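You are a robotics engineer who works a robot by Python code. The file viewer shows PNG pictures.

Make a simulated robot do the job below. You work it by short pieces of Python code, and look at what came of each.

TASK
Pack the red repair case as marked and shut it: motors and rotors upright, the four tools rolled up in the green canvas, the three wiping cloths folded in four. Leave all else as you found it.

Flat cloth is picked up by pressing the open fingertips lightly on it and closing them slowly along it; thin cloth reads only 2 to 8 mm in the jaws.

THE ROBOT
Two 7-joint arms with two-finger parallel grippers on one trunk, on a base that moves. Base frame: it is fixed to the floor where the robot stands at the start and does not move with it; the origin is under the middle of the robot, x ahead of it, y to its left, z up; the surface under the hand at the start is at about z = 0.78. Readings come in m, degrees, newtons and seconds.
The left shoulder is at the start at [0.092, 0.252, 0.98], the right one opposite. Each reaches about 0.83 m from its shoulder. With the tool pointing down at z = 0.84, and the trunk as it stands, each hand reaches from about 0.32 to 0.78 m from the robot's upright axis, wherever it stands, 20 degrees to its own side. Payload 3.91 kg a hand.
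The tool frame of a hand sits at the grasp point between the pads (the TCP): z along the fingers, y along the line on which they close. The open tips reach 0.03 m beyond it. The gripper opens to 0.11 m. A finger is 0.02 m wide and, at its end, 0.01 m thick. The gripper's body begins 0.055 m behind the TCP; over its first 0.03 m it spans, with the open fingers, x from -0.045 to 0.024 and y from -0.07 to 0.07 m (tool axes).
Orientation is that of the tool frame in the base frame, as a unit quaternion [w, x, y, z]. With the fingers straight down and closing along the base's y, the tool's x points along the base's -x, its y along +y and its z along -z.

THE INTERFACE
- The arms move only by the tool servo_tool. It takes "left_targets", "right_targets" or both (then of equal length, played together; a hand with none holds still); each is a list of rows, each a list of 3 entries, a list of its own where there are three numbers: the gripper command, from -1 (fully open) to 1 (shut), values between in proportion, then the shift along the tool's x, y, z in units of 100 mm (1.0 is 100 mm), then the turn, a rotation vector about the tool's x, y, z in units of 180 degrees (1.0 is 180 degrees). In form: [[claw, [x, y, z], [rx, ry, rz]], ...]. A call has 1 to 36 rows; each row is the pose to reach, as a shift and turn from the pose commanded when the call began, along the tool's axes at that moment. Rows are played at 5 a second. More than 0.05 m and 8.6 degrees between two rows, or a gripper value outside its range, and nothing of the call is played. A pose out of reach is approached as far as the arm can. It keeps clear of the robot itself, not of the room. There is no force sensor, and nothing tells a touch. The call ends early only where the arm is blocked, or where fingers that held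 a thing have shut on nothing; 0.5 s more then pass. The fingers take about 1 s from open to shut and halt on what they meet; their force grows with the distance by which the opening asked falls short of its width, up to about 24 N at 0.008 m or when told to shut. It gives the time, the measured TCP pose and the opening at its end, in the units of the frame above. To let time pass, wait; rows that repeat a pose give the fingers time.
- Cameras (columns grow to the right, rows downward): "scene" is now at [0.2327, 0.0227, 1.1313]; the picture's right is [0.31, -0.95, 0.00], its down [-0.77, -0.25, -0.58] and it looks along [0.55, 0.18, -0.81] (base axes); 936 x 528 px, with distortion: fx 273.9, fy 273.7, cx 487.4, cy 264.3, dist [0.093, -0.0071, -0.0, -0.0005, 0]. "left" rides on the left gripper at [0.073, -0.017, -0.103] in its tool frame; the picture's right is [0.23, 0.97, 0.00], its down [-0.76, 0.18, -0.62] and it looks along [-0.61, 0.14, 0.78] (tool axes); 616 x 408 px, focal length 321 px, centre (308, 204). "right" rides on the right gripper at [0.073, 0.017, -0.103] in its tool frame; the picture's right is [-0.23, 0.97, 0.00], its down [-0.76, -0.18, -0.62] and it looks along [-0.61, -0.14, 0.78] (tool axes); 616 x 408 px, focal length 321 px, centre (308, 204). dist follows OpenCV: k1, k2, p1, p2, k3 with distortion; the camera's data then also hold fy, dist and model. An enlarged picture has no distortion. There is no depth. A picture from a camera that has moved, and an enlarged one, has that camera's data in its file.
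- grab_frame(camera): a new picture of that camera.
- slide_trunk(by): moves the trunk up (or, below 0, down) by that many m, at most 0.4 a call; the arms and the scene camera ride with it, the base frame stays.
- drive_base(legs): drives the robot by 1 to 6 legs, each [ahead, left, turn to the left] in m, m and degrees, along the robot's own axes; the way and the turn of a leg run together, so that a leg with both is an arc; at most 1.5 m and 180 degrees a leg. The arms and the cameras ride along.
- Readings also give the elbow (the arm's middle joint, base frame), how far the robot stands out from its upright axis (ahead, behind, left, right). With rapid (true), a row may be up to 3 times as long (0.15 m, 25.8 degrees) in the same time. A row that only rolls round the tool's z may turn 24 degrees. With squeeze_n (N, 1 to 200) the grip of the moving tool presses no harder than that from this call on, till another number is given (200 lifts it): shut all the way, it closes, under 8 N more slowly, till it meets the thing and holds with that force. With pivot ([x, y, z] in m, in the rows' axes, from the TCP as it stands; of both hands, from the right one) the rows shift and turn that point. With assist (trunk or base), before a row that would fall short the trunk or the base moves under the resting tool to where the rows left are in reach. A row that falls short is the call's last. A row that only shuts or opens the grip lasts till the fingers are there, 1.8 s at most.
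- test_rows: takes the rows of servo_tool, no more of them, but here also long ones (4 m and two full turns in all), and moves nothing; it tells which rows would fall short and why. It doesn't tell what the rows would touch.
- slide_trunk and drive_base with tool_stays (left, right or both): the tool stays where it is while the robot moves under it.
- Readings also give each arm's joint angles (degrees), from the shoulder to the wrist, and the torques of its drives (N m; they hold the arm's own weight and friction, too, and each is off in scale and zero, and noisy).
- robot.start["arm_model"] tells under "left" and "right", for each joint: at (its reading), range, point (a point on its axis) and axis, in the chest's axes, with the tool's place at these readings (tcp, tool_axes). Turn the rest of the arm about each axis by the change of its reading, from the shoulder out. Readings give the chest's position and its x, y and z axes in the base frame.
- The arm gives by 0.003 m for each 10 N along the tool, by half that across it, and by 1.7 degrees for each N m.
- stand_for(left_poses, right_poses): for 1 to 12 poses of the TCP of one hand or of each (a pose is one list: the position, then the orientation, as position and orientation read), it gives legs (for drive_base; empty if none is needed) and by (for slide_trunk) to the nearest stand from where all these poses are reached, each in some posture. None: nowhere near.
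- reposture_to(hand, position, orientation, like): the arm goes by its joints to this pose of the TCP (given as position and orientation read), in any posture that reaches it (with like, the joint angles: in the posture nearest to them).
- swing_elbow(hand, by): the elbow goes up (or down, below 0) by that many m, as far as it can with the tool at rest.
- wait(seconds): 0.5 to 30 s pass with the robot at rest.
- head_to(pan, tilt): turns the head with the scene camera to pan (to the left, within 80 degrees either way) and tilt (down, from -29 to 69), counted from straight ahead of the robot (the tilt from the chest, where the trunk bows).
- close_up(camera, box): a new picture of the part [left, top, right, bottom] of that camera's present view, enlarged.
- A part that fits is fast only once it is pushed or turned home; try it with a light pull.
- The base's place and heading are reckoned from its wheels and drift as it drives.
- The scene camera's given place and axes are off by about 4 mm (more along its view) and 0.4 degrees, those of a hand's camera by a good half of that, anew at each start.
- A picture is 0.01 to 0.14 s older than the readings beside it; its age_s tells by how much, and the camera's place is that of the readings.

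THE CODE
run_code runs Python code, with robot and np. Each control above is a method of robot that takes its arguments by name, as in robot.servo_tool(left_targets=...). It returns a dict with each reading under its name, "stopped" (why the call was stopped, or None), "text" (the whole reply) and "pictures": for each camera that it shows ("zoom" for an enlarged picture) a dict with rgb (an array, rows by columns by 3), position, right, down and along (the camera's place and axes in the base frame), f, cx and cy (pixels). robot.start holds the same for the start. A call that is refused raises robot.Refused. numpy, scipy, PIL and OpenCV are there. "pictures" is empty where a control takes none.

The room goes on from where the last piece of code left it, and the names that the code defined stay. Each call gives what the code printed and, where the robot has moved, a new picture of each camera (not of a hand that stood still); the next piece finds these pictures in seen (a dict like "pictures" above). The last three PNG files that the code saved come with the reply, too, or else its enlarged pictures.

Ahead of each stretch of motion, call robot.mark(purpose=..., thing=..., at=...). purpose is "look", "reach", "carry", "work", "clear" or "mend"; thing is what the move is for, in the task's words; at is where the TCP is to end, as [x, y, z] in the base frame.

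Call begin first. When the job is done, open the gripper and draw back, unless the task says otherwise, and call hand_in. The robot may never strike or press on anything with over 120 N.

Request:
begin()

```text
The code runs in /workdir/runs/start0.
t: 0.0
left_position: [0.4808, 0.1888, 1.0113]
left_orientation: [0.001, 0.003, 1.0, -0.004]
left_gripper_width: 0.11
left_joint angles: [157.8, 40.4, -91.7, 101.6, 117.3, -102.5, 63.7]
left_joint torques: [15.11, -2.3, 7.87, -2.23, 0.03, -0.03, -0.06]
left_elbow: [0.3269, 0.4449, 1.119]
right_position: [0.3966, -0.1618, 1.0015]
right_orientation: [0.001, -0.001, 1.0, -0.003]
right_gripper_width: 0.11
right_joint angles: [155.2, 41.6, -82.3, 118.0, -58.3, 102.5, -98.8]
right_joint torques: [10.25, -2.6, 6.49, -4.69, -0.08, 0.27, 0.07]
right_elbow: [0.327, -0.451, 1.1111]
trunk travel left (down, up): [-0.238, 0.276]
robot x, y, heading: [0.003, 0.0015, 0.2]
stands out: [0.53, 0.32, 0.51, 0.52]
chest position: [0.0759, 0.0001, 0.9915]
chest axes: [[0.8003, 0.0, -0.5996], [0.0, 1.0, 0.0], [0.5996, 0.0, 0.8003]]
head pan, tilt: [18.0, 54.4]
at 0 s; pictures: scene, right, left
```

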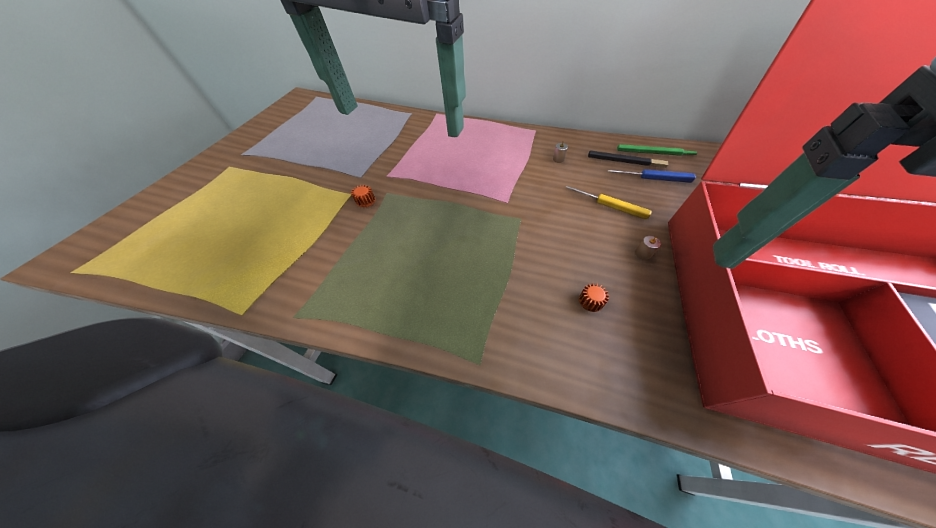

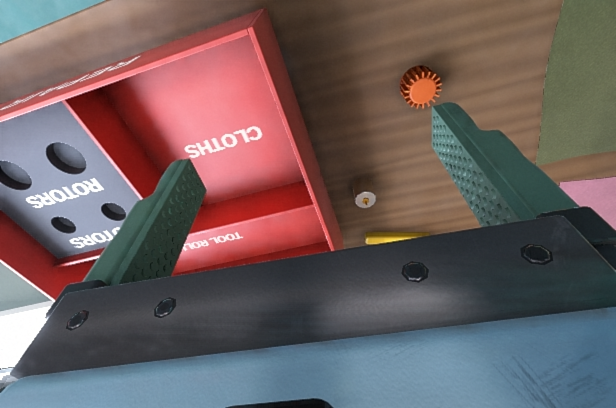

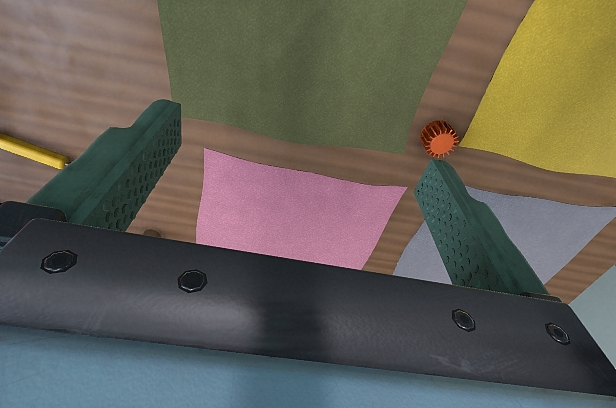

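```python
import json
s=robot.start
print(s.keys())
for k,v in s.items():
    if k not in ('pictures','text'): print(k, v)
for c,p in s['pictures'].items():
    print(c,{k:(v if k!='rgb' else v.shape) for k,v in p.items()})
print([m for m in dir(robot) if not m.startswith('_')])
```

```text
dict_keys(['stopped', 'text', 't', 'left_position', 'left_orientation', 'left_gripper_width', 'left_joint angles', 'left_joint torques', 'left_elbow', 'right_position', 'right_orientation', 'right_gripper_width', 'right_joint angles', 'right_joint torques', 'right_elbow', 'trunk travel left (down, up)', 'robot x, y, heading', 'stands out', 'chest position', 'chest axes', 'head pan, tilt', 'pictures', 'arm_model'])
stopped None
t 0.0
left_position [0.4808, 0.1888, 1.0113]
left_orientation [0.001, 0.003, 1.0, -0.004]
left_gripper_width 0.11
left_joint angles [157.8, 40.4, -91.7, 101.6, 117.3, -102.5, 63.7]
left_joint torques [15.11, -2.3, 7.87, -2.23, 0.03, -0.03, -0.06]
left_elbow [0.3269, 0.4449, 1.119]
right_position [0.3966, -0.1618, 1.0015]
right_orientation [0.001, -0.001, 1.0, -0.003]
right_gripper_width 0.11
right_joint angles [155.2, 41.6, -82.3, 118.0, -58.3, 102.5, -98.8]
right_joint torques [10.25, -2.6, 6.49, -4.69, -0.08, 0.27, 0.07]
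right_elbow [0.327, -0.451, 1.1111]
trunk travel left (down, up) [-0.238, 0.276]
robot x, y, heading [0.003, 0.0015, 0.2]
stands out [0.53, 0.32, 0.51, 0.52]
chest position [0.0759, 0.0001, 0.9915]
chest axes [[0.8003, 0.0, -0.5996], [0.0, 1.0, 0.0], [0.5996, 0.0, 0.8003]]
head pan, tilt [18.0, 54.4]
arm_model {'left': {'at': [157.81, 40.35, -91.71, 101.56, 117.35, -102.47, 63.72], 'range': [[-66.0, 170.0], [-23.0, 147.0], [-147.0, 147.0], [2.0, 144.0], [-164.0, 164.0], [-115.0, 115.0], [-172.0, 172.0]], 'point': [[0.02, 0.182, 0.0], [0.02, 0.252, 0.0], [0.0487, 0.3166, 0.0705], [0.1239, 0.4446, 0.2525], [0.1546, 0.373, 0.3195], [0.1982, 0.19, 0.4103], [0.2312, 0.1896, 0.3663]], 'axis': [[0.0, -1.0, 0.0], [-0.926, 0.0, 0.3776], [-0.2878, -0.6475, -0.7056], [0.9182, 0.0227, -0.3954], [-0.2089, 0.876, -0.4347], [-0.7207, -0.4383, -0.5371], [-0.6004, 0.0072, 0.7997]], 'slides': [False, False, False, False, False, False, False], 'tcp': [0.3123, 0.1886, 0.2583], 'tool_axes': [[-0.7997, 0.005, -0.6004], [0.0083, 1.0, -0.0028], [0.6004, -0.0072, -0.7997]]}, 'right': {'at': [155.19, 41.57, -82.31, 118.0, -58.32, 102.53, -98.75], 'range': [[-66.0, 170.0], [-23.0, 147.0], [-147.0, 147.0], [2.0, 144.0], [-164.0, 164.0], [-115.0, 115.0], [-172.0, 172.0]], 'point': [[0.02, -0.182, 0.0], [0.02, -0.252, 0.0], [0.0513, -0.3182, 0.0678], [0.1291, -0.4506, 0.2456], [0.1386, -0.3627, 0.2981], [0.1363, -0.1609, 0.352], [0.1693, -0.1612, 0.308]], 'axis': [[0.0, -1.0, 0.0], [0.9077, 0.0, -0.4197], [0.314, -0.6635, 0.6791], [-0.9368, -0.1001, 0.3354], [-0.0109, 0.9661, 0.2578], [-0.7896, 0.1498, -0.595], [0.6012, -0.0046, -0.7991]], 'slides': [False, False, False, False, False, False, False], 'tcp': [0.2505, -0.1618, 0.2001], 'tool_axes': [[-0.7991, -0.0024, -0.6012], [0.0008, 1.0, -0.0051], [0.6012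, -0.0046, -0.7991]]}}
scene {'position': array([0.2327, 0.0227, 1.1313]), 'right': array([ 0.3096, -0.9509,  0.    ]), 'down': array([-0.7733, -0.2518, -0.5819]), 'along': array([ 0.5533,  0.1802, -0.8133]), 'f': 273.9, 'cx': 487.4, 'cy': 264.3, 'fy': 273.7, 'dist': array([ 0.093 , -0.0071, -0.    , -0.0005,  0.    ]), 'model': 'radial', 'age_s': 0.045, 'rgb': (528, 936, 3)}
right {'position': array([ 0.323 , -0.1446,  1.104 ]), 'right': array([ 0.2255,  0.9743, -0.0024]), 'down': array([ 0.7598, -0.1743,  0.6263]), 'along': array([ 0.6098, -0.143 , -0.7795]), 'f': 321.4, 'cx': 308.0, 'cy': 204.0, 'age_s': 0.041, 'rgb': (408, 616, 3)}
left {'position': array([0.4079, 0.1721, 1.1141]), 'right': array([-0.2218,  0.975 , -0.0063]), 'down': array([0.7611, 0.1772, 0.6239]), 'along': array([ 0.6095,  0.1337, -0.7815]), 'f': 321.4, 'cx': 308.0, 'cy': 204.0, 'age_s': 0.024, 'rgb': (408, 616, 3)}
['Refused', 'start']
at 0 s; pictures: none, as the robot has not moved
```

```python
import numpy as np, cv2, pickle, os
from PIL import Image
from scipy.spatial.transform import Rotation as Rot, Slerp
np.set_printoptions(precision=4, suppress=True, linewidth=150)
def ray(p,u,v):
    if 'dist' in p and p.get('dist') is not None and np.any(np.array(p['dist'])!=0):
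        K=np.array([[p['f'],0,p['cx']],[0,p.get('fy',p['f']),p['cy']],[0,0,1.]])
        xy=cv2.undistortPointsIter(np.array([[[u,v]]],float),K,np.array(p['dist'],float),None,None,(cv2.TERM_CRITERIA_COUNT|cv2.TERM_CRITERIA_EPS,100,1e-9))[0,0]
    else:
        xy=np.array([(u-p['cx'])/p['f'],(v-p['cy'])/p.get('fy',p['f'])])
    d=xy[0]*np.array(p['right'])+xy[1]*np.array(p['down'])+np.array(p['along'])
    return np.array(p['position']),d/np.linalg.norm(d)
def onz(p,u,v,z):
    o,d=ray(p,u,v); return o+d*(z-o[2])/d[2]
def proj(p,X):
    X=np.atleast_2d(np.array(X,float))-np.array(p['position'])
    x=X@np.array(p['right']); y=X@np.array(p['down']); z=X@np.array(p['along'])
    a=x/z; b=y/z
    if 'dist' in p and p.get('dist') is not None:
        k1,k2,p1,p2,k3=p['dist']; r2=a*a+b*b
        f=1+k1*r2+k2*r2**2+k3*r2**3
        a,b=a*f+2*p1*a*b+p2*(r2+2*a*a), b*f+p1*(r2+2*b*b)+2*p2*a*b
    return np.stack([a*p['f']+p['cx'],b*p.get('fy',p['f'])+p['cy']],-1)
def tri(obs):
    A=np.zeros((3,3)); b=np.zeros(3); rs=[]
    for p,u,v in obs:
        o,d=ray(p,u,v); M=np.eye(3)-np.outer(d,d); A+=M; b+=M@o; rs.append((o,M))
    X=np.linalg.solve(A,b)
    return X,[float(np.linalg.norm(M@(X-o))) for o,M in rs]
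def save(img,name):
    Image.fromarray(np.ascontiguousarray(img).astype(np.uint8)).save(name)
def ortho(p,x0,x1,y0,y1,z,res=0.001,grid=0.05):
    # top view: up = +x, left = +y
    xs=np.arange(x1,x0,-res); ys=np.arange(y1,y0,-res)
    XX,YY=np.meshgrid(xs,ys,indexing='ij')
    P=np.stack([XX.ravel(),YY.ravel(),np.full(XX.size,z)],-1)
    uv=proj(p,P).reshape(XX.shape+(2,)).astype(np.float32)
    zz=((P-np.array(p['position']))@np.array(p['along'])).reshape(XX.shape)
    uv[zz<0.01]=-100
    im=cv2.remap(p['rgb'],uv[...,0],uv[...,1],cv2.INTER_CUBIC)
    im=np.ascontiguousarray(im)
    if grid:
        ov=im.copy()
        for x in np.arange(np.ceil(x0/grid)*grid,x1,grid):
            r=int(round((x1-x)/res)); cv2.line(ov,(0,r),(im.shape[1],r),(255,255,255),1)
        for y in np.arange(np.ceil(y0/grid)*grid,y1,grid):
            c=int(round((y1-y)/res)); cv2.line(ov,(c,0),(c,im.shape[0]),(255,255,255),1)
        im=cv2.addWeighted(ov,0.3,im,0.7,0)
        for x in np.arange(np.ceil(x0/grid)*grid,x1,grid):
            r=int(round((x1-x)/res)); cv2.putText(im,'%.2f'%x,(2,r-2),0,0.38,(255,255,0),1)
        for y in np.arange(np.ceil(y0/grid)*grid,y1,grid):
            c=int(round((y1-y)/res)); cv2.putText(im,'%.2f'%y,(c+2,12),0,0.38,(0,255,255),1)
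    return im
def zoom(cam,box):
    r=robot.close_up(camera=cam,box=[int(b) for b in box]); return r['pictures']['zoom']
P0=robot.start['pictures']
z1=zoom('scene',[520,110,760,250]); print({k:(v if k!='rgb' else v.shape) for k,v in z1.items()})
save(z1['rgb'],'a.png')
z2=zoom('scene',[640,150,936,480]); save(z2['rgb'],'b.png')
save(ortho(P0['scene'],0.2,0.95,-0.45,0.85,0.78),'c.png')
```

```text
{'position': array([0.2327, 0.0227, 1.1313]), 'right': array([ 0.3096, -0.9509,  0.    ]), 'down': array([-0.7733, -0.2518, -0.5819]), 'along': array([ 0.5533,  0.1802, -0.8133]), 'f': 1052.0, 'cx': -80.7, 'cy': 576.7, 'age_s': 0.045, 'rgb': (526, 936, 3)}
at 0 s; pictures: a.png, b.png, c.png
```

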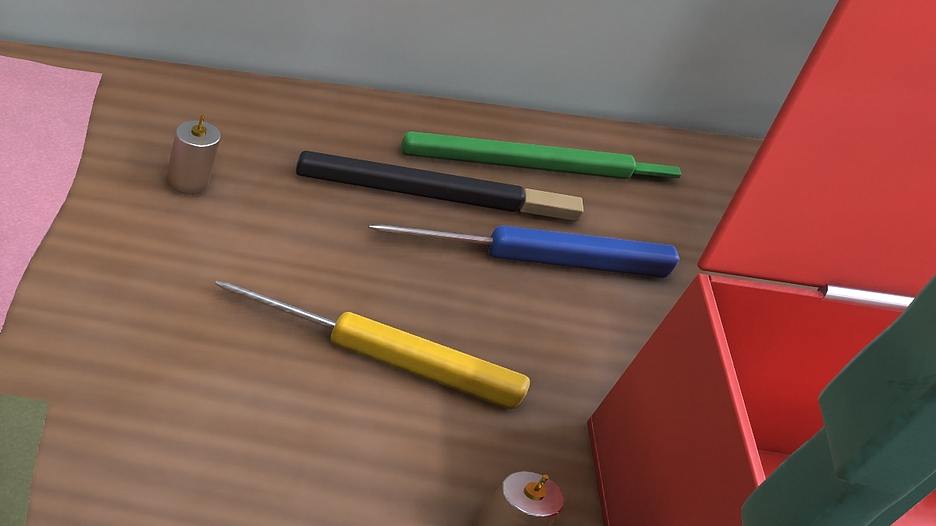

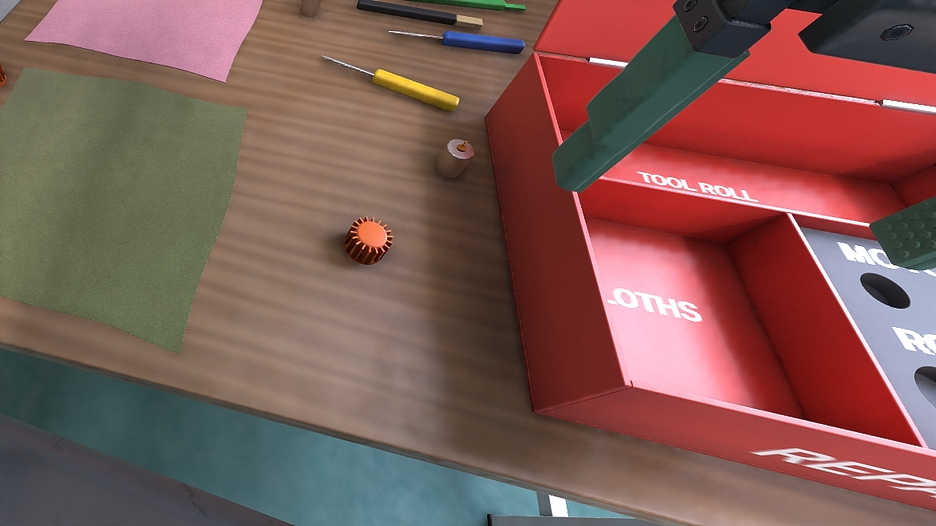

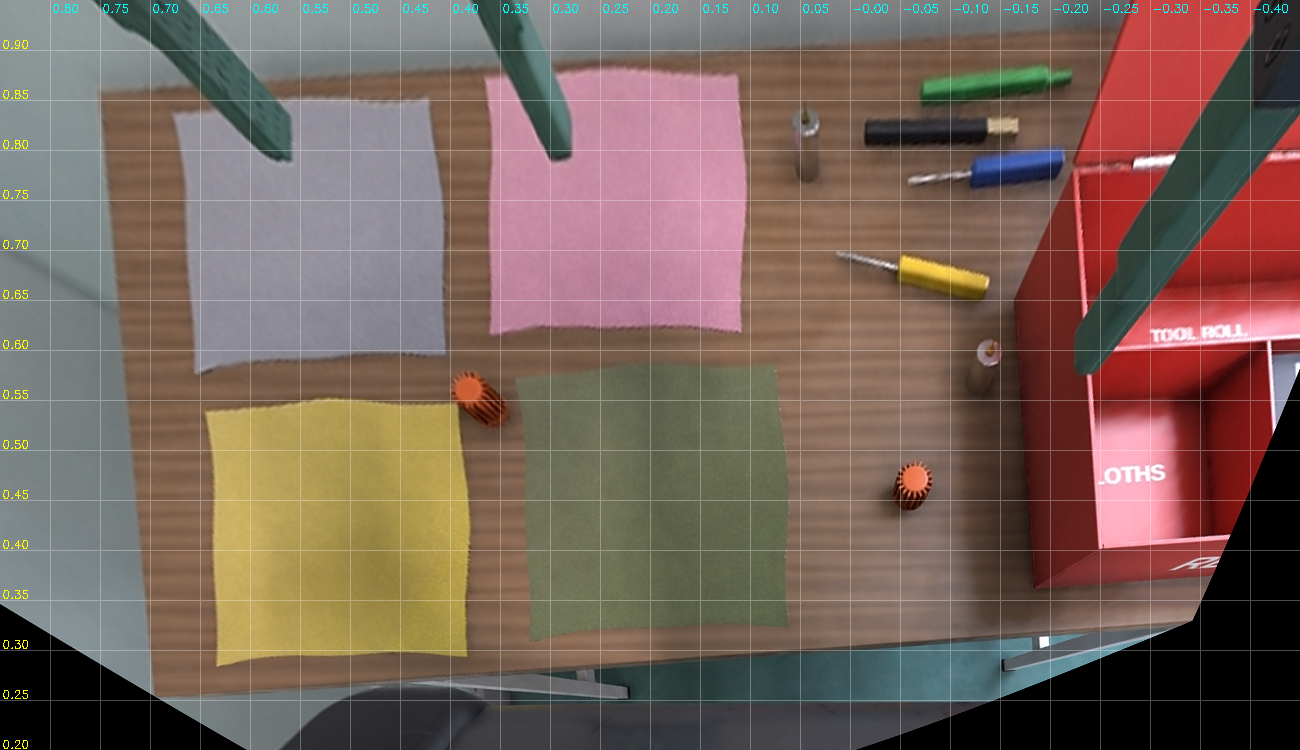

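```python
robot.mark(purpose="look", thing="red repair case", at=[0.3966,-0.1618,1.0015])
r=robot.head_to(pan=-38, tilt=48)
print(r['text'])
```

```text
t: 1.6
left_position: [0.4808, 0.1888, 1.0113]
left_orientation: [0.001, 0.003, 1.0, -0.004]
left_gripper_width: 0.11
left_joint angles: [157.8, 40.4, -91.7, 101.6, 117.3, -102.5, 63.7]
left_joint torques: [15.1, -2.39, 7.79, -2.25, 0.05, -0.04, -0.05]
left_elbow: [0.3269, 0.4449, 1.119]
right_position: [0.3966, -0.1618, 1.0015]
right_orientation: [0.001, -0.001, 1.0, -0.003]
right_gripper_width: 0.11
right_joint angles: [155.2, 41.6, -82.3, 118.0, -58.3, 102.5, -98.8]
right_joint torques: [10.16, -2.69, 6.15, -4.72, -0.09, 0.22, 0.04]
right_elbow: [0.327, -0.451, 1.1111]
trunk travel left (down, up): [-0.238, 0.276]
robot x, y, heading: [0.003, 0.0015, 0.2]
stands out: [0.53, 0.32, 0.51, 0.52]
chest position: [0.0759, 0.0001, 0.9915]
chest axes: [[0.8003, 0.0, -0.5996], [0.0, 1.0, 0.0], [0.5996, 0.0, 0.8003]]
head pan, tilt: [-37.9, 48.0]
at 2 s; pictures: scene
```

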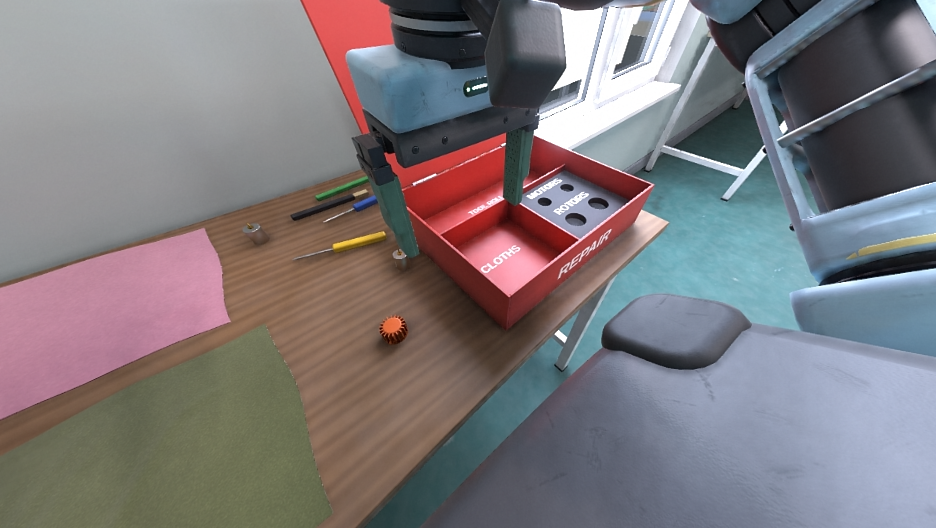

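```python
P1=dict(seen)
print({k:(v if k!='rgb' else v.shape) for k,v in P1['scene'].items()})
z3=zoom('scene',[390,110,690,340]); save(z3['rgb'],'a.png')
z4=zoom('scene',[500,150,660,250]); save(z4['rgb'],'b.png')
z5=zoom('right',[0,0,400,300]); save(z5['rgb'],'c.png')
```

```text
{'position': array([ 0.2257, -0.049 ,  1.14  ]), 'right': array([-0.6145, -0.7889,  0.    ]), 'down': array([-0.5859,  0.4564, -0.6697]), 'along': array([ 0.5283, -0.4115, -0.7427]), 'f': 273.9, 'cx': 487.4, 'cy': 264.3, 'fy': 273.7, 'dist': array([ 0.093 , -0.0071, -0.    , -0.0005,  0.    ]), 'model': 'radial', 'age_s': 0.032, 'rgb': (528, 936, 3)}
at 2 s; pictures: a.png, b.png, c.png
```

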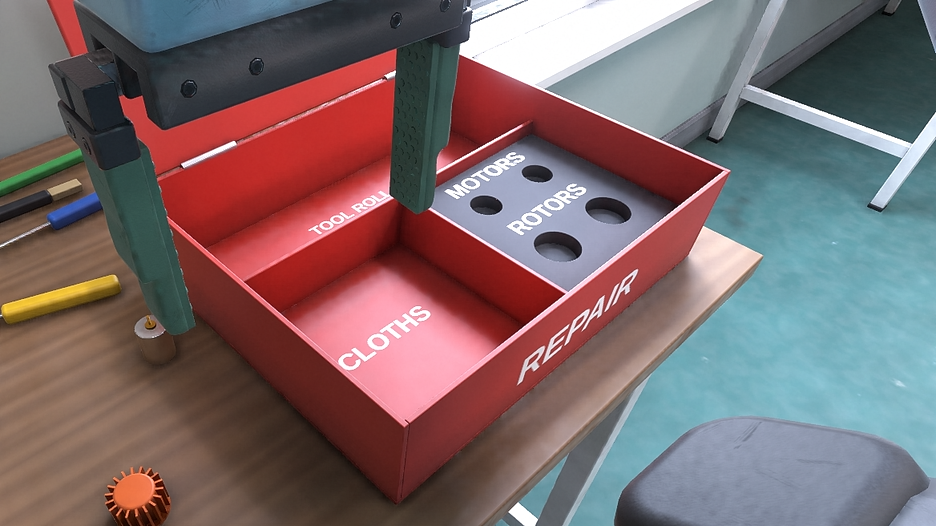

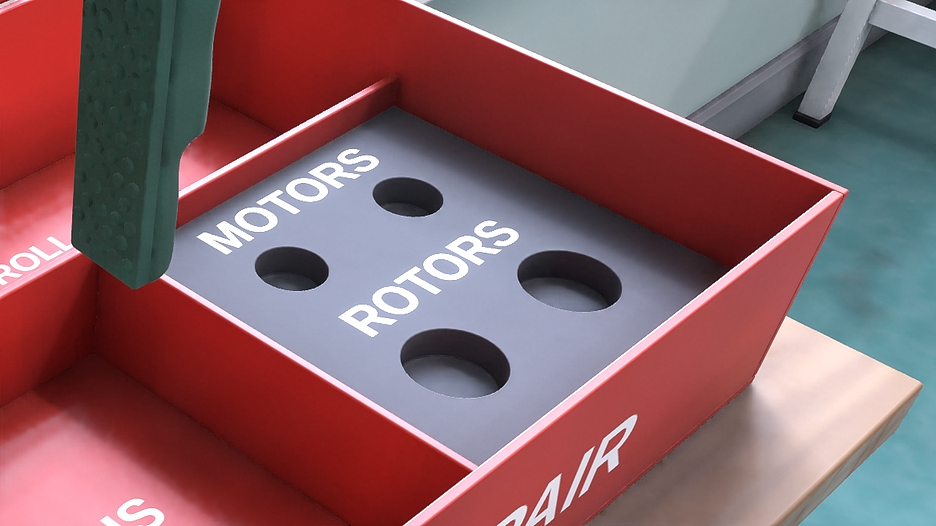

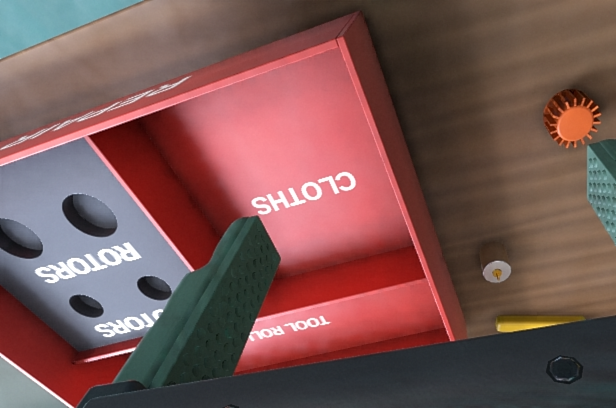

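```python
def T(name,obs):
    X,e=tri(obs); print(name,X,np.round(e,4)); return X
T('NL top',[(z2,632,386),(z3,408,422),(z5,340,38)])
T('NL bot',[(z2,533,411),(z3,398,503),(z5,360,12)])
T('hole R1',[(z4,455,363),(z5,90,215)])
T('hole R2',[(z4,569,281),(z5,18,238)])
T('hole M1',[(z4,291,269),(z5,154,288),(z2,885,291)])
T('hole M2',[(z4,408,197),(z5,86,306)])
T('div/front',[(z4,475,467),(z5,86,135),(z2,925,447)])
T('rotor1 top',[(z2,372,234),(z3,133,490),(z5,576,123)])
T('motor1 top',[(z2,461,149),(z3,149,326),(z5,497,271)])
L=P0['left']; S=P0['scene']
T('pink NR',[(L,205,148),(S,508,202),(z2,226,82),(P1['scene'],230,322)])
T('pink NL',[(L,407,187),(S,387,176),(z2,24,41)])
T('canvas FR',[(L,176,117),(z2,248,110),(P1['scene'],266,324)])
T('canvas FL',[(L,406,153),(z2,20,68)])
T('rotor2 top',[(L,440,143),(S,362,192)])
z6=zoom('left',[150,60,500,292]); save(z6['rgb'],'a.png')
z7=zoom('scene',[200,160,420,284]); save(z7['rgb'],'b.png')
z8=zoom('scene',[280,0,680,225]); save(z8['rgb'],'c.png')
```

```text
NL top [ 0.3596 -0.1899  0.8663] [0.0039 0.0034 0.0046]
NL bot [ 0.3609 -0.1895  0.7792] [0.0048 0.0034 0.0053]
hole R1 [ 0.421  -0.3903  0.8498] [0.003 0.003]
hole R2 [ 0.4235 -0.4474  0.8541] [0.0021 0.0021]
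hole M1 [ 0.5148 -0.4208  0.8143] [0.004  0.0064 0.0042]
hole M2 [ 0.4865 -0.4405  0.8572] [0.003 0.003]
div/front [ 0.3779 -0.3447  0.8563] [0.0041 0.0102 0.0088]
rotor1 top [ 0.4542 -0.0623  0.8031] [0.0031 0.0035 0.0041]
motor1 top [ 0.5708 -0.1305  0.8041] [0.0019 0.0033 0.0041]
pink NR [0.6011 0.1005 0.7971] [0.0036 0.0036 0.0031 0.004 ]
pink NL [0.5999 0.3419 0.7951] [0.0054 0.0018 0.0037]
canvas FR [0.5747 0.0674 0.7907] [0.0029 0.005  0.0028]
canvas FL [0.5574 0.3214 0.7944] [0.0045 0.0045]
rotor2 top [0.5314 0.3432 0.8108] [0.0036 0.0036]
at 2 s; pictures: a.png, b.png, c.png
```

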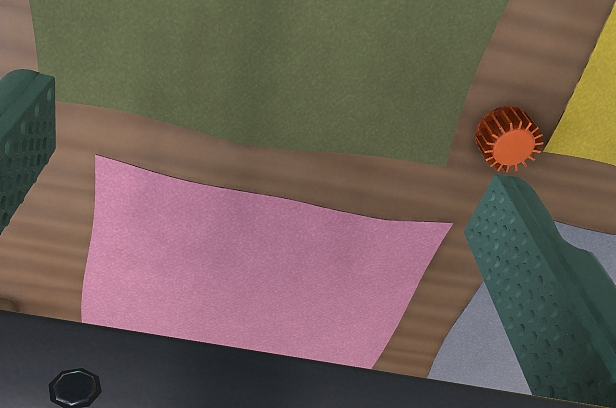

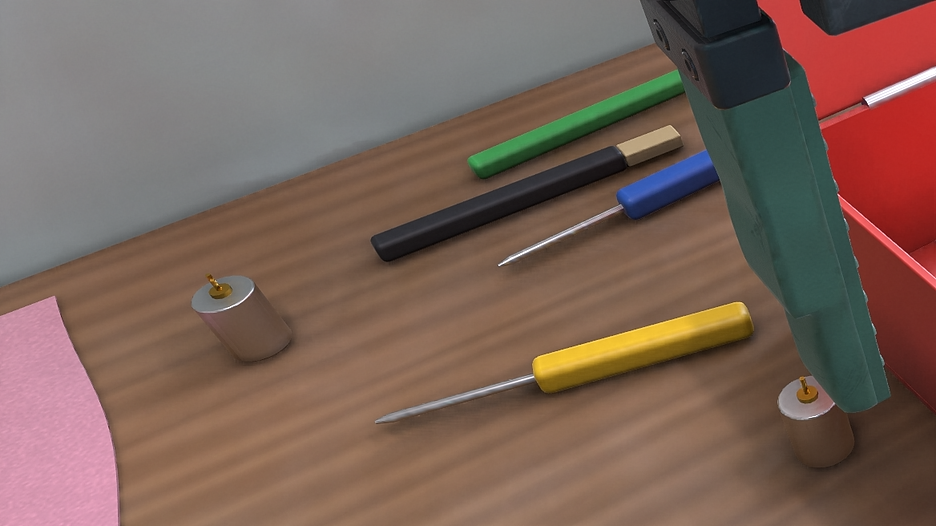

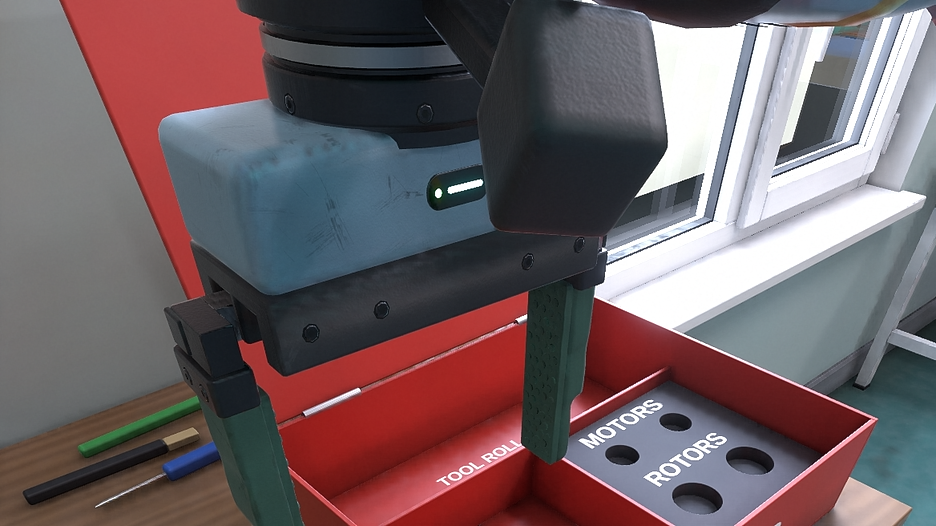

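```python
def Rq(q): return Rot.from_quat([q[1],q[2],q[3],q[0]])
def qR(R):
    q=R.as_quat(); return [float(q[3]),float(q[0]),float(q[1]),float(q[2])]
ST=dict(robot.start)
def finger_pts(pos,q,w):
    R=Rq(q); out=[]
    for s in (-1,1):
        out.append(np.array([[-.01,s*w/2,.03],[.01,s*w/2,.03],[.01,s*(w/2+.01),.03],[-.01,s*(w/2+.01),.03]]))
    return [R.apply(o)+np.array(pos) for o in out]
def draw_f(p,st,hands=('left','right'),scale=1):
    im=np.ascontiguousarray(cv2.resize(p['rgb'],None,fx=scale,fy=scale,interpolation=cv2.INTER_CUBIC))
    for h in hands:
        for f in finger_pts(st[h+'_position'],st[h+'_orientation'],st[h+'_gripper_width']):
            if np.any((f-p['position'])@p['along']<0.02): continue
            uv=(proj(p,f)+0.0)*scale
            cv2.polylines(im,[np.round(uv).astype(np.int32)],True,(255,255,0),1)
    return im
save(draw_f(z3,ST),'a.png')
save(np.hstack([draw_f(P0['left'],ST,['left']),draw_f(P0['right'],ST,['right'])]),'b.png')
save(draw_f(P0['scene'],ST,scale=2)[0:600,500:1600],'c.png')
```

```text
at 2 s; pictures: a.png, b.png, c.png
```

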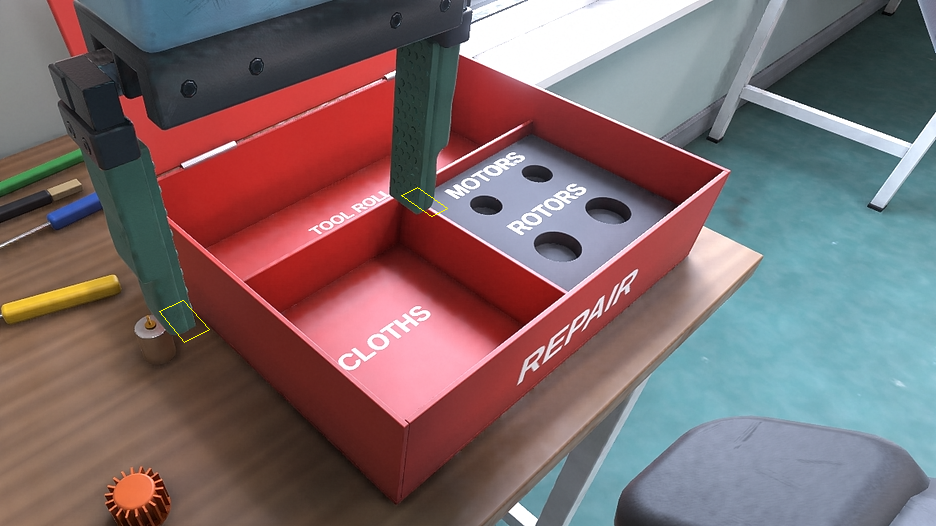

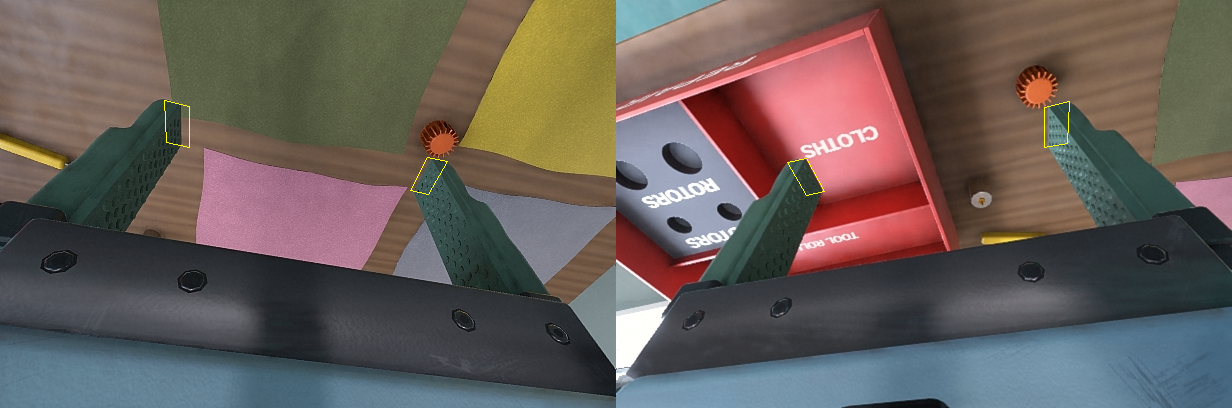

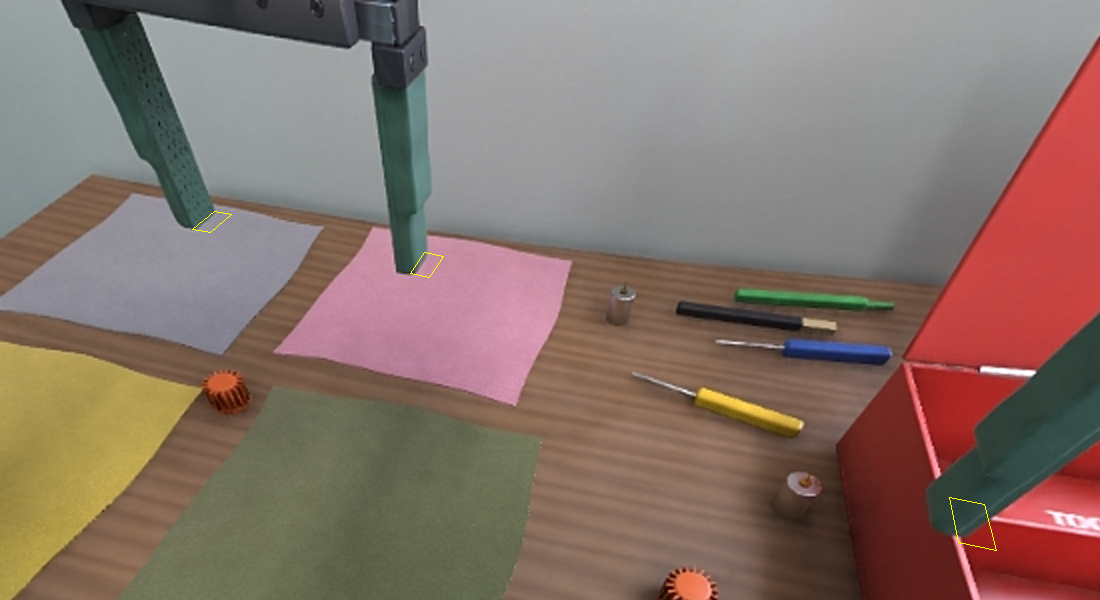

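```python
zl1=zoom('left',[110,60,260,160]); zl2=zoom('left',[380,110,530,210])
zr1=zoom('right',[110,120,260,220]); zr2=zoom('right',[380,55,530,155])
save(np.vstack([np.hstack([draw_f(zl1,ST,['left']),draw_f(zl2,ST,['left'])]),np.hstack([draw_f(zr1,ST,['right']),draw_f(zr2,ST,['right'])])]),'a.png')
zs1=zoom('scene',[370,215,470,285]); save(draw_f(zs1,ST),'b.png')
zs2=zoom('scene',[470,160,570,220]); save(draw_f(zs2,ST),'c.png')
print(zl1['rgb'].shape, zs1['f'], zs2['f'])
```

```text
(408, 616, 3) 2060.7 2435.0
at 2 s; pictures: a.png, b.png, c.png
```

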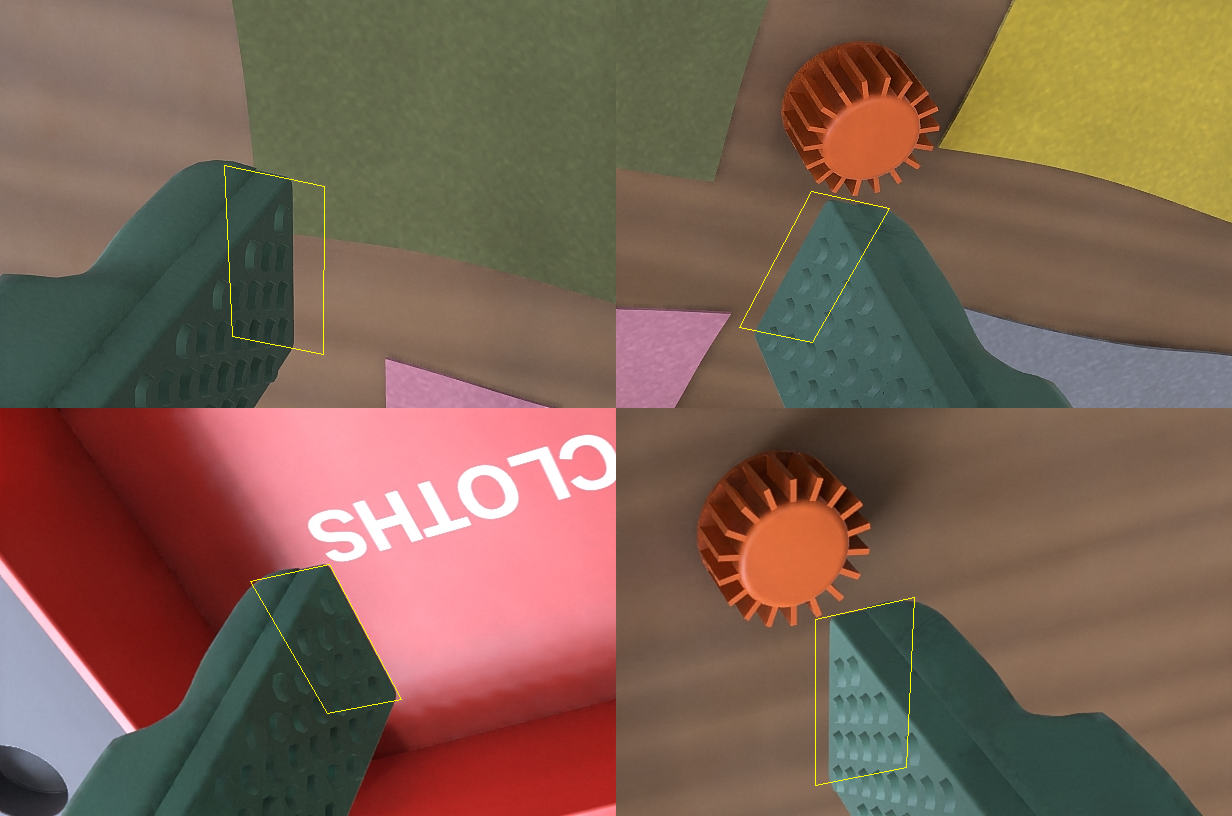

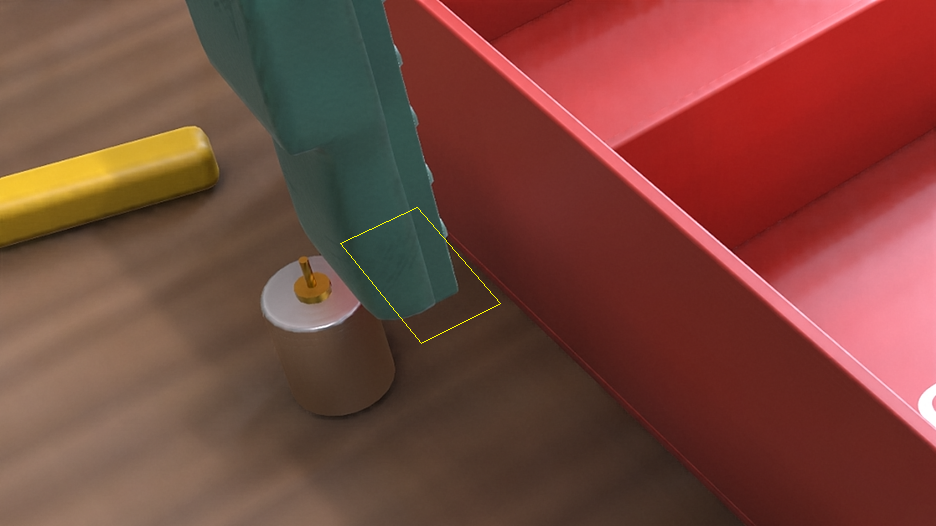

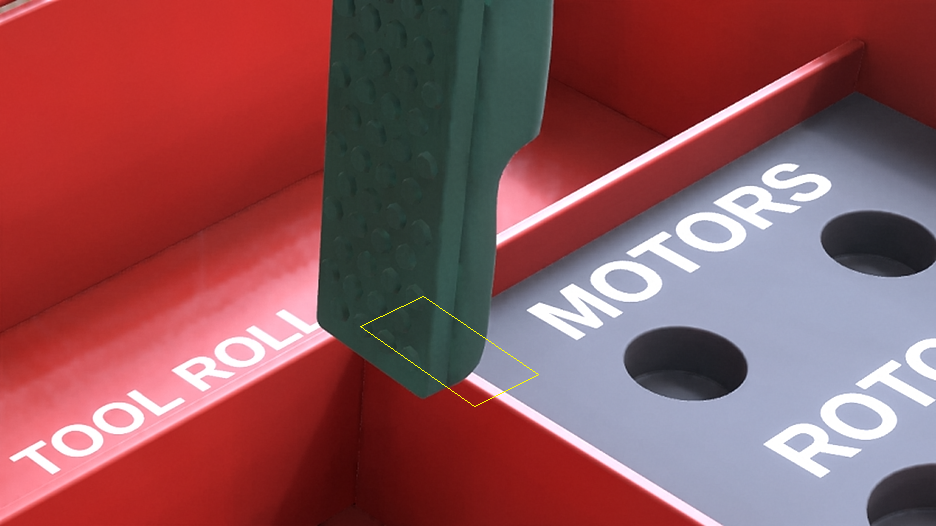

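```python
from scipy.optimize import least_squares
def corr(p,c):
    # c: 6 numbers in camera axes (shift, rotvec)
    M=np.stack([p['right'],p['down'],p['along']],1)
    U,_,Vt=np.linalg.svd(M); M=U@Vt
    q=dict(p); q['position']=np.array(p['position'])+M@c[:3]
    M2=M@Rot.from_rotvec(c[3:6]).as_matrix()
    q['right'],q['down'],q['along']=M2[:,0],M2[:,1],M2[:,2]
    return q
S0=P0['scene']; S1=P1['scene']; L0=P0['left']; R0=P0['right']
def camof(p):
    pos=np.array(p['position'])
    if np.linalg.norm(pos-L0['position'])<1e-3: return 'left'
    if np.linalg.norm(pos-R0['position'])<1e-3: return 'right'
    return 'scene'
tipobs=[('left',1,-1,zl1,292,180),('left',-1,-1,zl1,293,347),('left',1,1,zl2,213,200),('left',-1,1,zl2,139,335),
('right',1,-1,zr1,328,156),('right',-1,-1,zr1,397,290),('right',1,1,zr2,214,209),('right',-1,1,zr2,213,375),
('right',1,1,zs1,458,291),('right',1,-1,zs2,423,399),('right',-1,-1,zs2,317,327),
('left',-1,1,S0,357.5,105),('left',1,1,S0,348,114.5),('left',1,-1,S0,447.5,136),('right',1,1,z2,577,193)]
boltobs=[('right',-2,R0,77,320),('right',-1,R0,164,308),('right',1,R0,415,271),('right',2,R0,537,254),
('left',-2,L0,58,261),('left',-1,L0,192,281),('left',1,L0,463,320),('left',2,L0,557,333),
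('right',2,z8,311,333),('right',1,z8,381,310),('right',-1,z8,528,262),('right',-2,z8,580,244)]
pts={'NLtop':[(z2,632,386),(z3,408,422),(z5,340,38)],
'NLbot':[(z2,533,411),(z3,398,503),(z5,360,12)],
'R1':[(z4,455,363),(z5,90,215),(z3,557,246)],'R2':[(z4,569,281),(z5,18,238)],
'M1':[(zs2,686,363),(z5,154,288),(z2,885,291)],'M2':[(z4,408,197),(z5,86,306)],
'rotor1':[(z2,372,234),(z3,133,490),(zr2,177,147)],
'motor1':[(z2,461,149),(zs1,312,294),(z5,497,271),(z1,533,494)],
'pinkNR':[(zl1,386,359),(S0,508,202),(z2,226,82),(S1,230,322)],
'pinkNL':[(zl2,114,314),(S0,387,176),(z2,24,41)],
'canvFR':[(z2,248,110),(S1,266,324),(z1,48,402)],
'canvFL':[(zl2,98,181),(z2,20,68),(S0,386.5,193.5)],
'yelFR':[(zl2,324,148),(S0,351,193)],
'pinkFR':[(z1,102,73),(z7,55,296)],
'rotor2':[(zl2,256,137),(S0,362,190)],
'motor2':[(z1,198,133),(z7,222,294)],
'yeltip':[(z1,215,283),(z7,375,423)],'bluetip':[(z1,369,227),(z7,498,266)],
}
names=list(pts)
X0=np.array([tri(pts[n])[0] for n in names])
def unpack(v):
    C={'scene':v[0:6],'left':v[6:12],'right':v[12:18]}; A={'left':v[18:24],'right':v[24:30]}
    return C,A,v[30:37],v[37],v[38:].reshape(-1,3)
def toolpose(h,A):
    return np.array(ST[h+'_position'])+A[h][:3], Rot.from_rotvec(A[h][3:])*Rq(ST[h+'_orientation'])
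def cp(p,C,A):
    c=camof(p); q=corr(p,C[c])
    if c!='scene':
        t=np.array(ST[c+'_position']); dR=Rot.from_rotvec(A[c][3:])
        q['position']=t+A[c][:3]+dR.apply(q['position']-t)
        for k in('right','down','along'): q[k]=dR.apply(q[k])
    return q
def res(v,verbose=False):
    C,A,g,zt,X=unpack(v); r=[]
    def px(p,P,u,vv,tag):
        e=(proj(cp(p,C,A),P)[0]-[u,vv])/np.hypot(1.2,0.3*p['f']/290)
        if verbose: print(tag,camof(p),np.round(e,1))
        r.extend(e)
    for h,sx,sy,p,u,vv in tipobs:
        t,R=toolpose(h,A); px(p,t+R.apply([sx*g[0],sy*g[1],g[2]]),u,vv,'tip'+h)
    for h,k,p,u,vv in boltobs:
        t,R=toolpose(h,A); px(p,t+R.apply([g[3],np.sign(k)*g[4+abs(k)],g[4]]),u,vv,'bolt'+h)
    for n,x in zip(names,X):
        for p,u,vv in pts[n]: px(p,x,u,vv,n)
        if n in('pinkNR','pinkNL','canvFR','canvFL','yelFR','pinkFR'): r.append((x[2]-zt-0.002)/0.001)
        if n=='NLbot': r.append((x[2]-zt)/0.001)
    r.extend(C['scene']/np.array([.003,.003,.005,.005,.005,.005]))
    for h in('left','right'):
        r.extend(C[h]/np.array([.0017,.0017,.003,.003,.003,.003])); r.extend(A[h]/np.array([.0025]*3+[.005]*3))
    r.extend((g-[.01,.055,.03,.024,-.065,.03,.055])/np.array([.0005,.001,.0007,.002,.02,.02,.02]))
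    r.append((zt-0.78)/0.01)
    return np.array(r)
v0=np.concatenate([np.zeros(30),[.01,.055,.03,.024,-.065,.03,.055],[0.78],X0.ravel()])
sol=least_squares(res,v0,loss='soft_l1',x_scale=0.003)
C,A,g,zt,X=unpack(sol.x); res(sol.x,True)
print(C,A,g,zt)
for n,x in zip(names,X): print(n,x)
```

```text
tipleft left [-0.3 -0.4]
tipleft left [0.1 0.7]
tipleft left [-0.6 -0.3]
tipleft left [-0.7  0.1]
tipright right [-0.5  0.5]
tipright right [ 0.1 -0.7]
tipright right [-0.   0.7]
tipright right [-0.1 -1.1]
tipright scene [0.  0.8]
tipright scene [ 0.3 -0.1]
tipright scene [-0.3 -1.8]
tipleft scene [-0.   0.6]
tipleft scene [-0.8  0. ]
tipleft scene [ 0.2 -0.2]
tipright scene [0.3 0.1]
boltright right [0.  0.1]
boltright right [ 0.6 -0.4]
boltright right [0.2 0.3]
boltright right [-0.1 -0.1]
boltleft left [0.5 0.2]
boltleft left [ 0.  -0.4]
boltleft left [ 0.4 -0.1]
boltleft left [0.5 0.4]
boltright scene [-0.6  0.3]
boltright scene [ 0.2 -0. ]
boltright scene [ 0.2 -0.5]
boltright scene [-0.   0.2]
NLtop scene [ 0.1 -0.6]
NLtop scene [-0.6  0.4]
NLtop right [-0.8 -0.3]
NLbot scene [0.2 0.4]
NLbot scene [-0.8 -0. ]
NLbot right [-0.1 -0. ]
R1 scene [-0.2 -0.2]
R1 right [ 0.1 -0. ]
R1 scene [0.5 0.3]
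R2 scene [-0.6  0.4]
R2 right [-1.1  0.3]
M1 scene [0.2 0.3]
M1 right [0.1 0.1]
M1 scene [ 0.1 -0.4]
M2 scene [ 0.1 -0.1]
M2 right [ 0.2 -0. ]
rotor1 scene [-0.1  0.1]
rotor1 scene [0.9 0.2]
rotor1 right [0.3 0.3]
motor1 scene [-0.4  0.1]
motor1 scene [ 0.7 -0.3]
motor1 right [0.8 0.1]
motor1 scene [-0.2 -0.1]
pinkNR left [0.  0.1]
pinkNR scene [-0.1  0.6]
pinkNR scene [-0.5  0.2]
pinkNR scene [ 0.3 -0.6]
pinkNL left [-0. -0.]
pinkNL scene [-0.5  0.4]
pinkNL scene [ 0.3 -0.4]
canvFR scene [-0.1 -0.6]
canvFR scene [-0.9 -0.3]
canvFR scene [0.3 0.7]
canvFL left [ 0.3 -0.3]
canvFL scene [ 3.2 -0.9]
canvFL scene [ 0.1 -0.6]
yelFR left [0.2 0.1]
yelFR scene [0.8 0.8]
pinkFR scene [-0.3  0.5]
pinkFR scene [-0.  -0.5]
rotor2 left [-0.2  0. ]
rotor2 scene [-1.   0.2]
motor2 scene [-0.   0.2]
motor2 scene [-0.1 -0.2]
yeltip scene [ 0.  -0.1]
yeltip scene [0.  0.1]
bluetip scene [ 0.  -0.1]
bluetip scene [0.1 0.1]
{'scene': array([ 0.0025,  0.0002, -0.0044, -0.0073,  0.0053,  0.0051]), 'left': array([ 0.0012, -0.0009,  0.0054,  0.0006, -0.0028, -0.0051]), 'right': array([ 0.0001,  0.0001,  0.0008,  0.0002, -0.0037, -0.0024])} {'left': array([-0.0008,  0.0033,  0.0002,  0.0053,  0.0026,  0.0031]), 'right': array([ 0.0009,  0.0008, -0.0012,  0.0063, -0.001 , -0.0026])} [ 0.0097  0.0556  0.0299  0.0231 -0.0638  0.0252  0.0459] 0.7825699974606001
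NLtop [ 0.3557 -0.1906  0.8695]
NLbot [ 0.3567 -0.1902  0.7825]
R1 [ 0.4288 -0.414   0.8265]
R2 [ 0.4345 -0.4843  0.8247]
M1 [ 0.5033 -0.4137  0.823 ]
M2 [ 0.5068 -0.481   0.8246]
rotor1 [ 0.4501 -0.065   0.8062]
motor1 [ 0.558  -0.1313  0.8142]
pinkNR [0.61   0.0999 0.7848]
pinkNL [0.6072 0.3468 0.7845]
canvFR [0.5775 0.0667 0.7845]
canvFL [0.5655 0.3236 0.7844]
yelFR [0.5415 0.3798 0.7847]
pinkFR [0.8602 0.1015 0.7846]
rotor2 [0.5325 0.3457 0.8098]
motor2 [0.7625 0.0337 0.8159]
yeltip [0.6736 0.0064 0.7937]
bluetip [ 0.743  -0.0632  0.7932]
at 2 s; pictures: none, as the robot has not moved
```

```python
CAL={k:v.copy() for k,v in C.items()}; ARM={k:v.copy() for k,v in A.items()}; ZT=0.7825
def cs(p): return corr(p,CAL['scene'])
def ch(p,h): return corr(p,CAL[h])   # in the arm's own (told) frame
zc=0.8695
print('NL',onz(cs(z3),408,422,zc),'NR',onz(cs(z4),848,190,zc),onz(cs(z3),731,171,zc))
print('FL',onz(cs(z1),699,274,zc),onz(cs(z2),534,52,zc))
print('FR',onz(cs(z3),462,55,zc))
print('NR bot',onz(cs(z4),752,382,ZT),'FL bot',onz(cs(z1),588,422,ZT), 'table NR corner',onz(cs(z4),922,385,ZT))
print('div end',tri([(cs(zs2),862,41),(cp(z5,C,A),76,362)]))
print('foam FR',onz(cs(zs2),856,92,0.825))
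save(ortho(cs(S1),0.3,0.75,-0.62,-0.1,zc,res=0.0005),'a.png')
save(ortho(cs(z4),0.35,0.6,-0.58,-0.33,0.825,res=0.00033,grid=0.02),'b.png')
save(ortho(cs(S0),0.22,0.92,-0.3,0.78,ZT+0.002,res=0.0008),'c.png')
```

```text
NL [ 0.3557 -0.1912  0.8695] NR [ 0.3781 -0.5388  0.8695] [ 0.3775 -0.5386  0.8695]
FL [ 0.6375 -0.1686  0.8695] [ 0.6385 -0.1692  0.8695]
FR [ 0.6475 -0.5196  0.8695]
NR bot [ 0.3798 -0.5448  0.7825] FL bot [ 0.6429 -0.171   0.7825] table NR corner [ 0.3386 -0.594   0.7825]
div end (array([ 0.5571, -0.5262,  0.837 ]), [0.001748332403024907, 0.0017483324030249394])
foam FR [ 0.5548 -0.5275  0.825 ]
at 2 s; pictures: a.png, b.png, c.png
```

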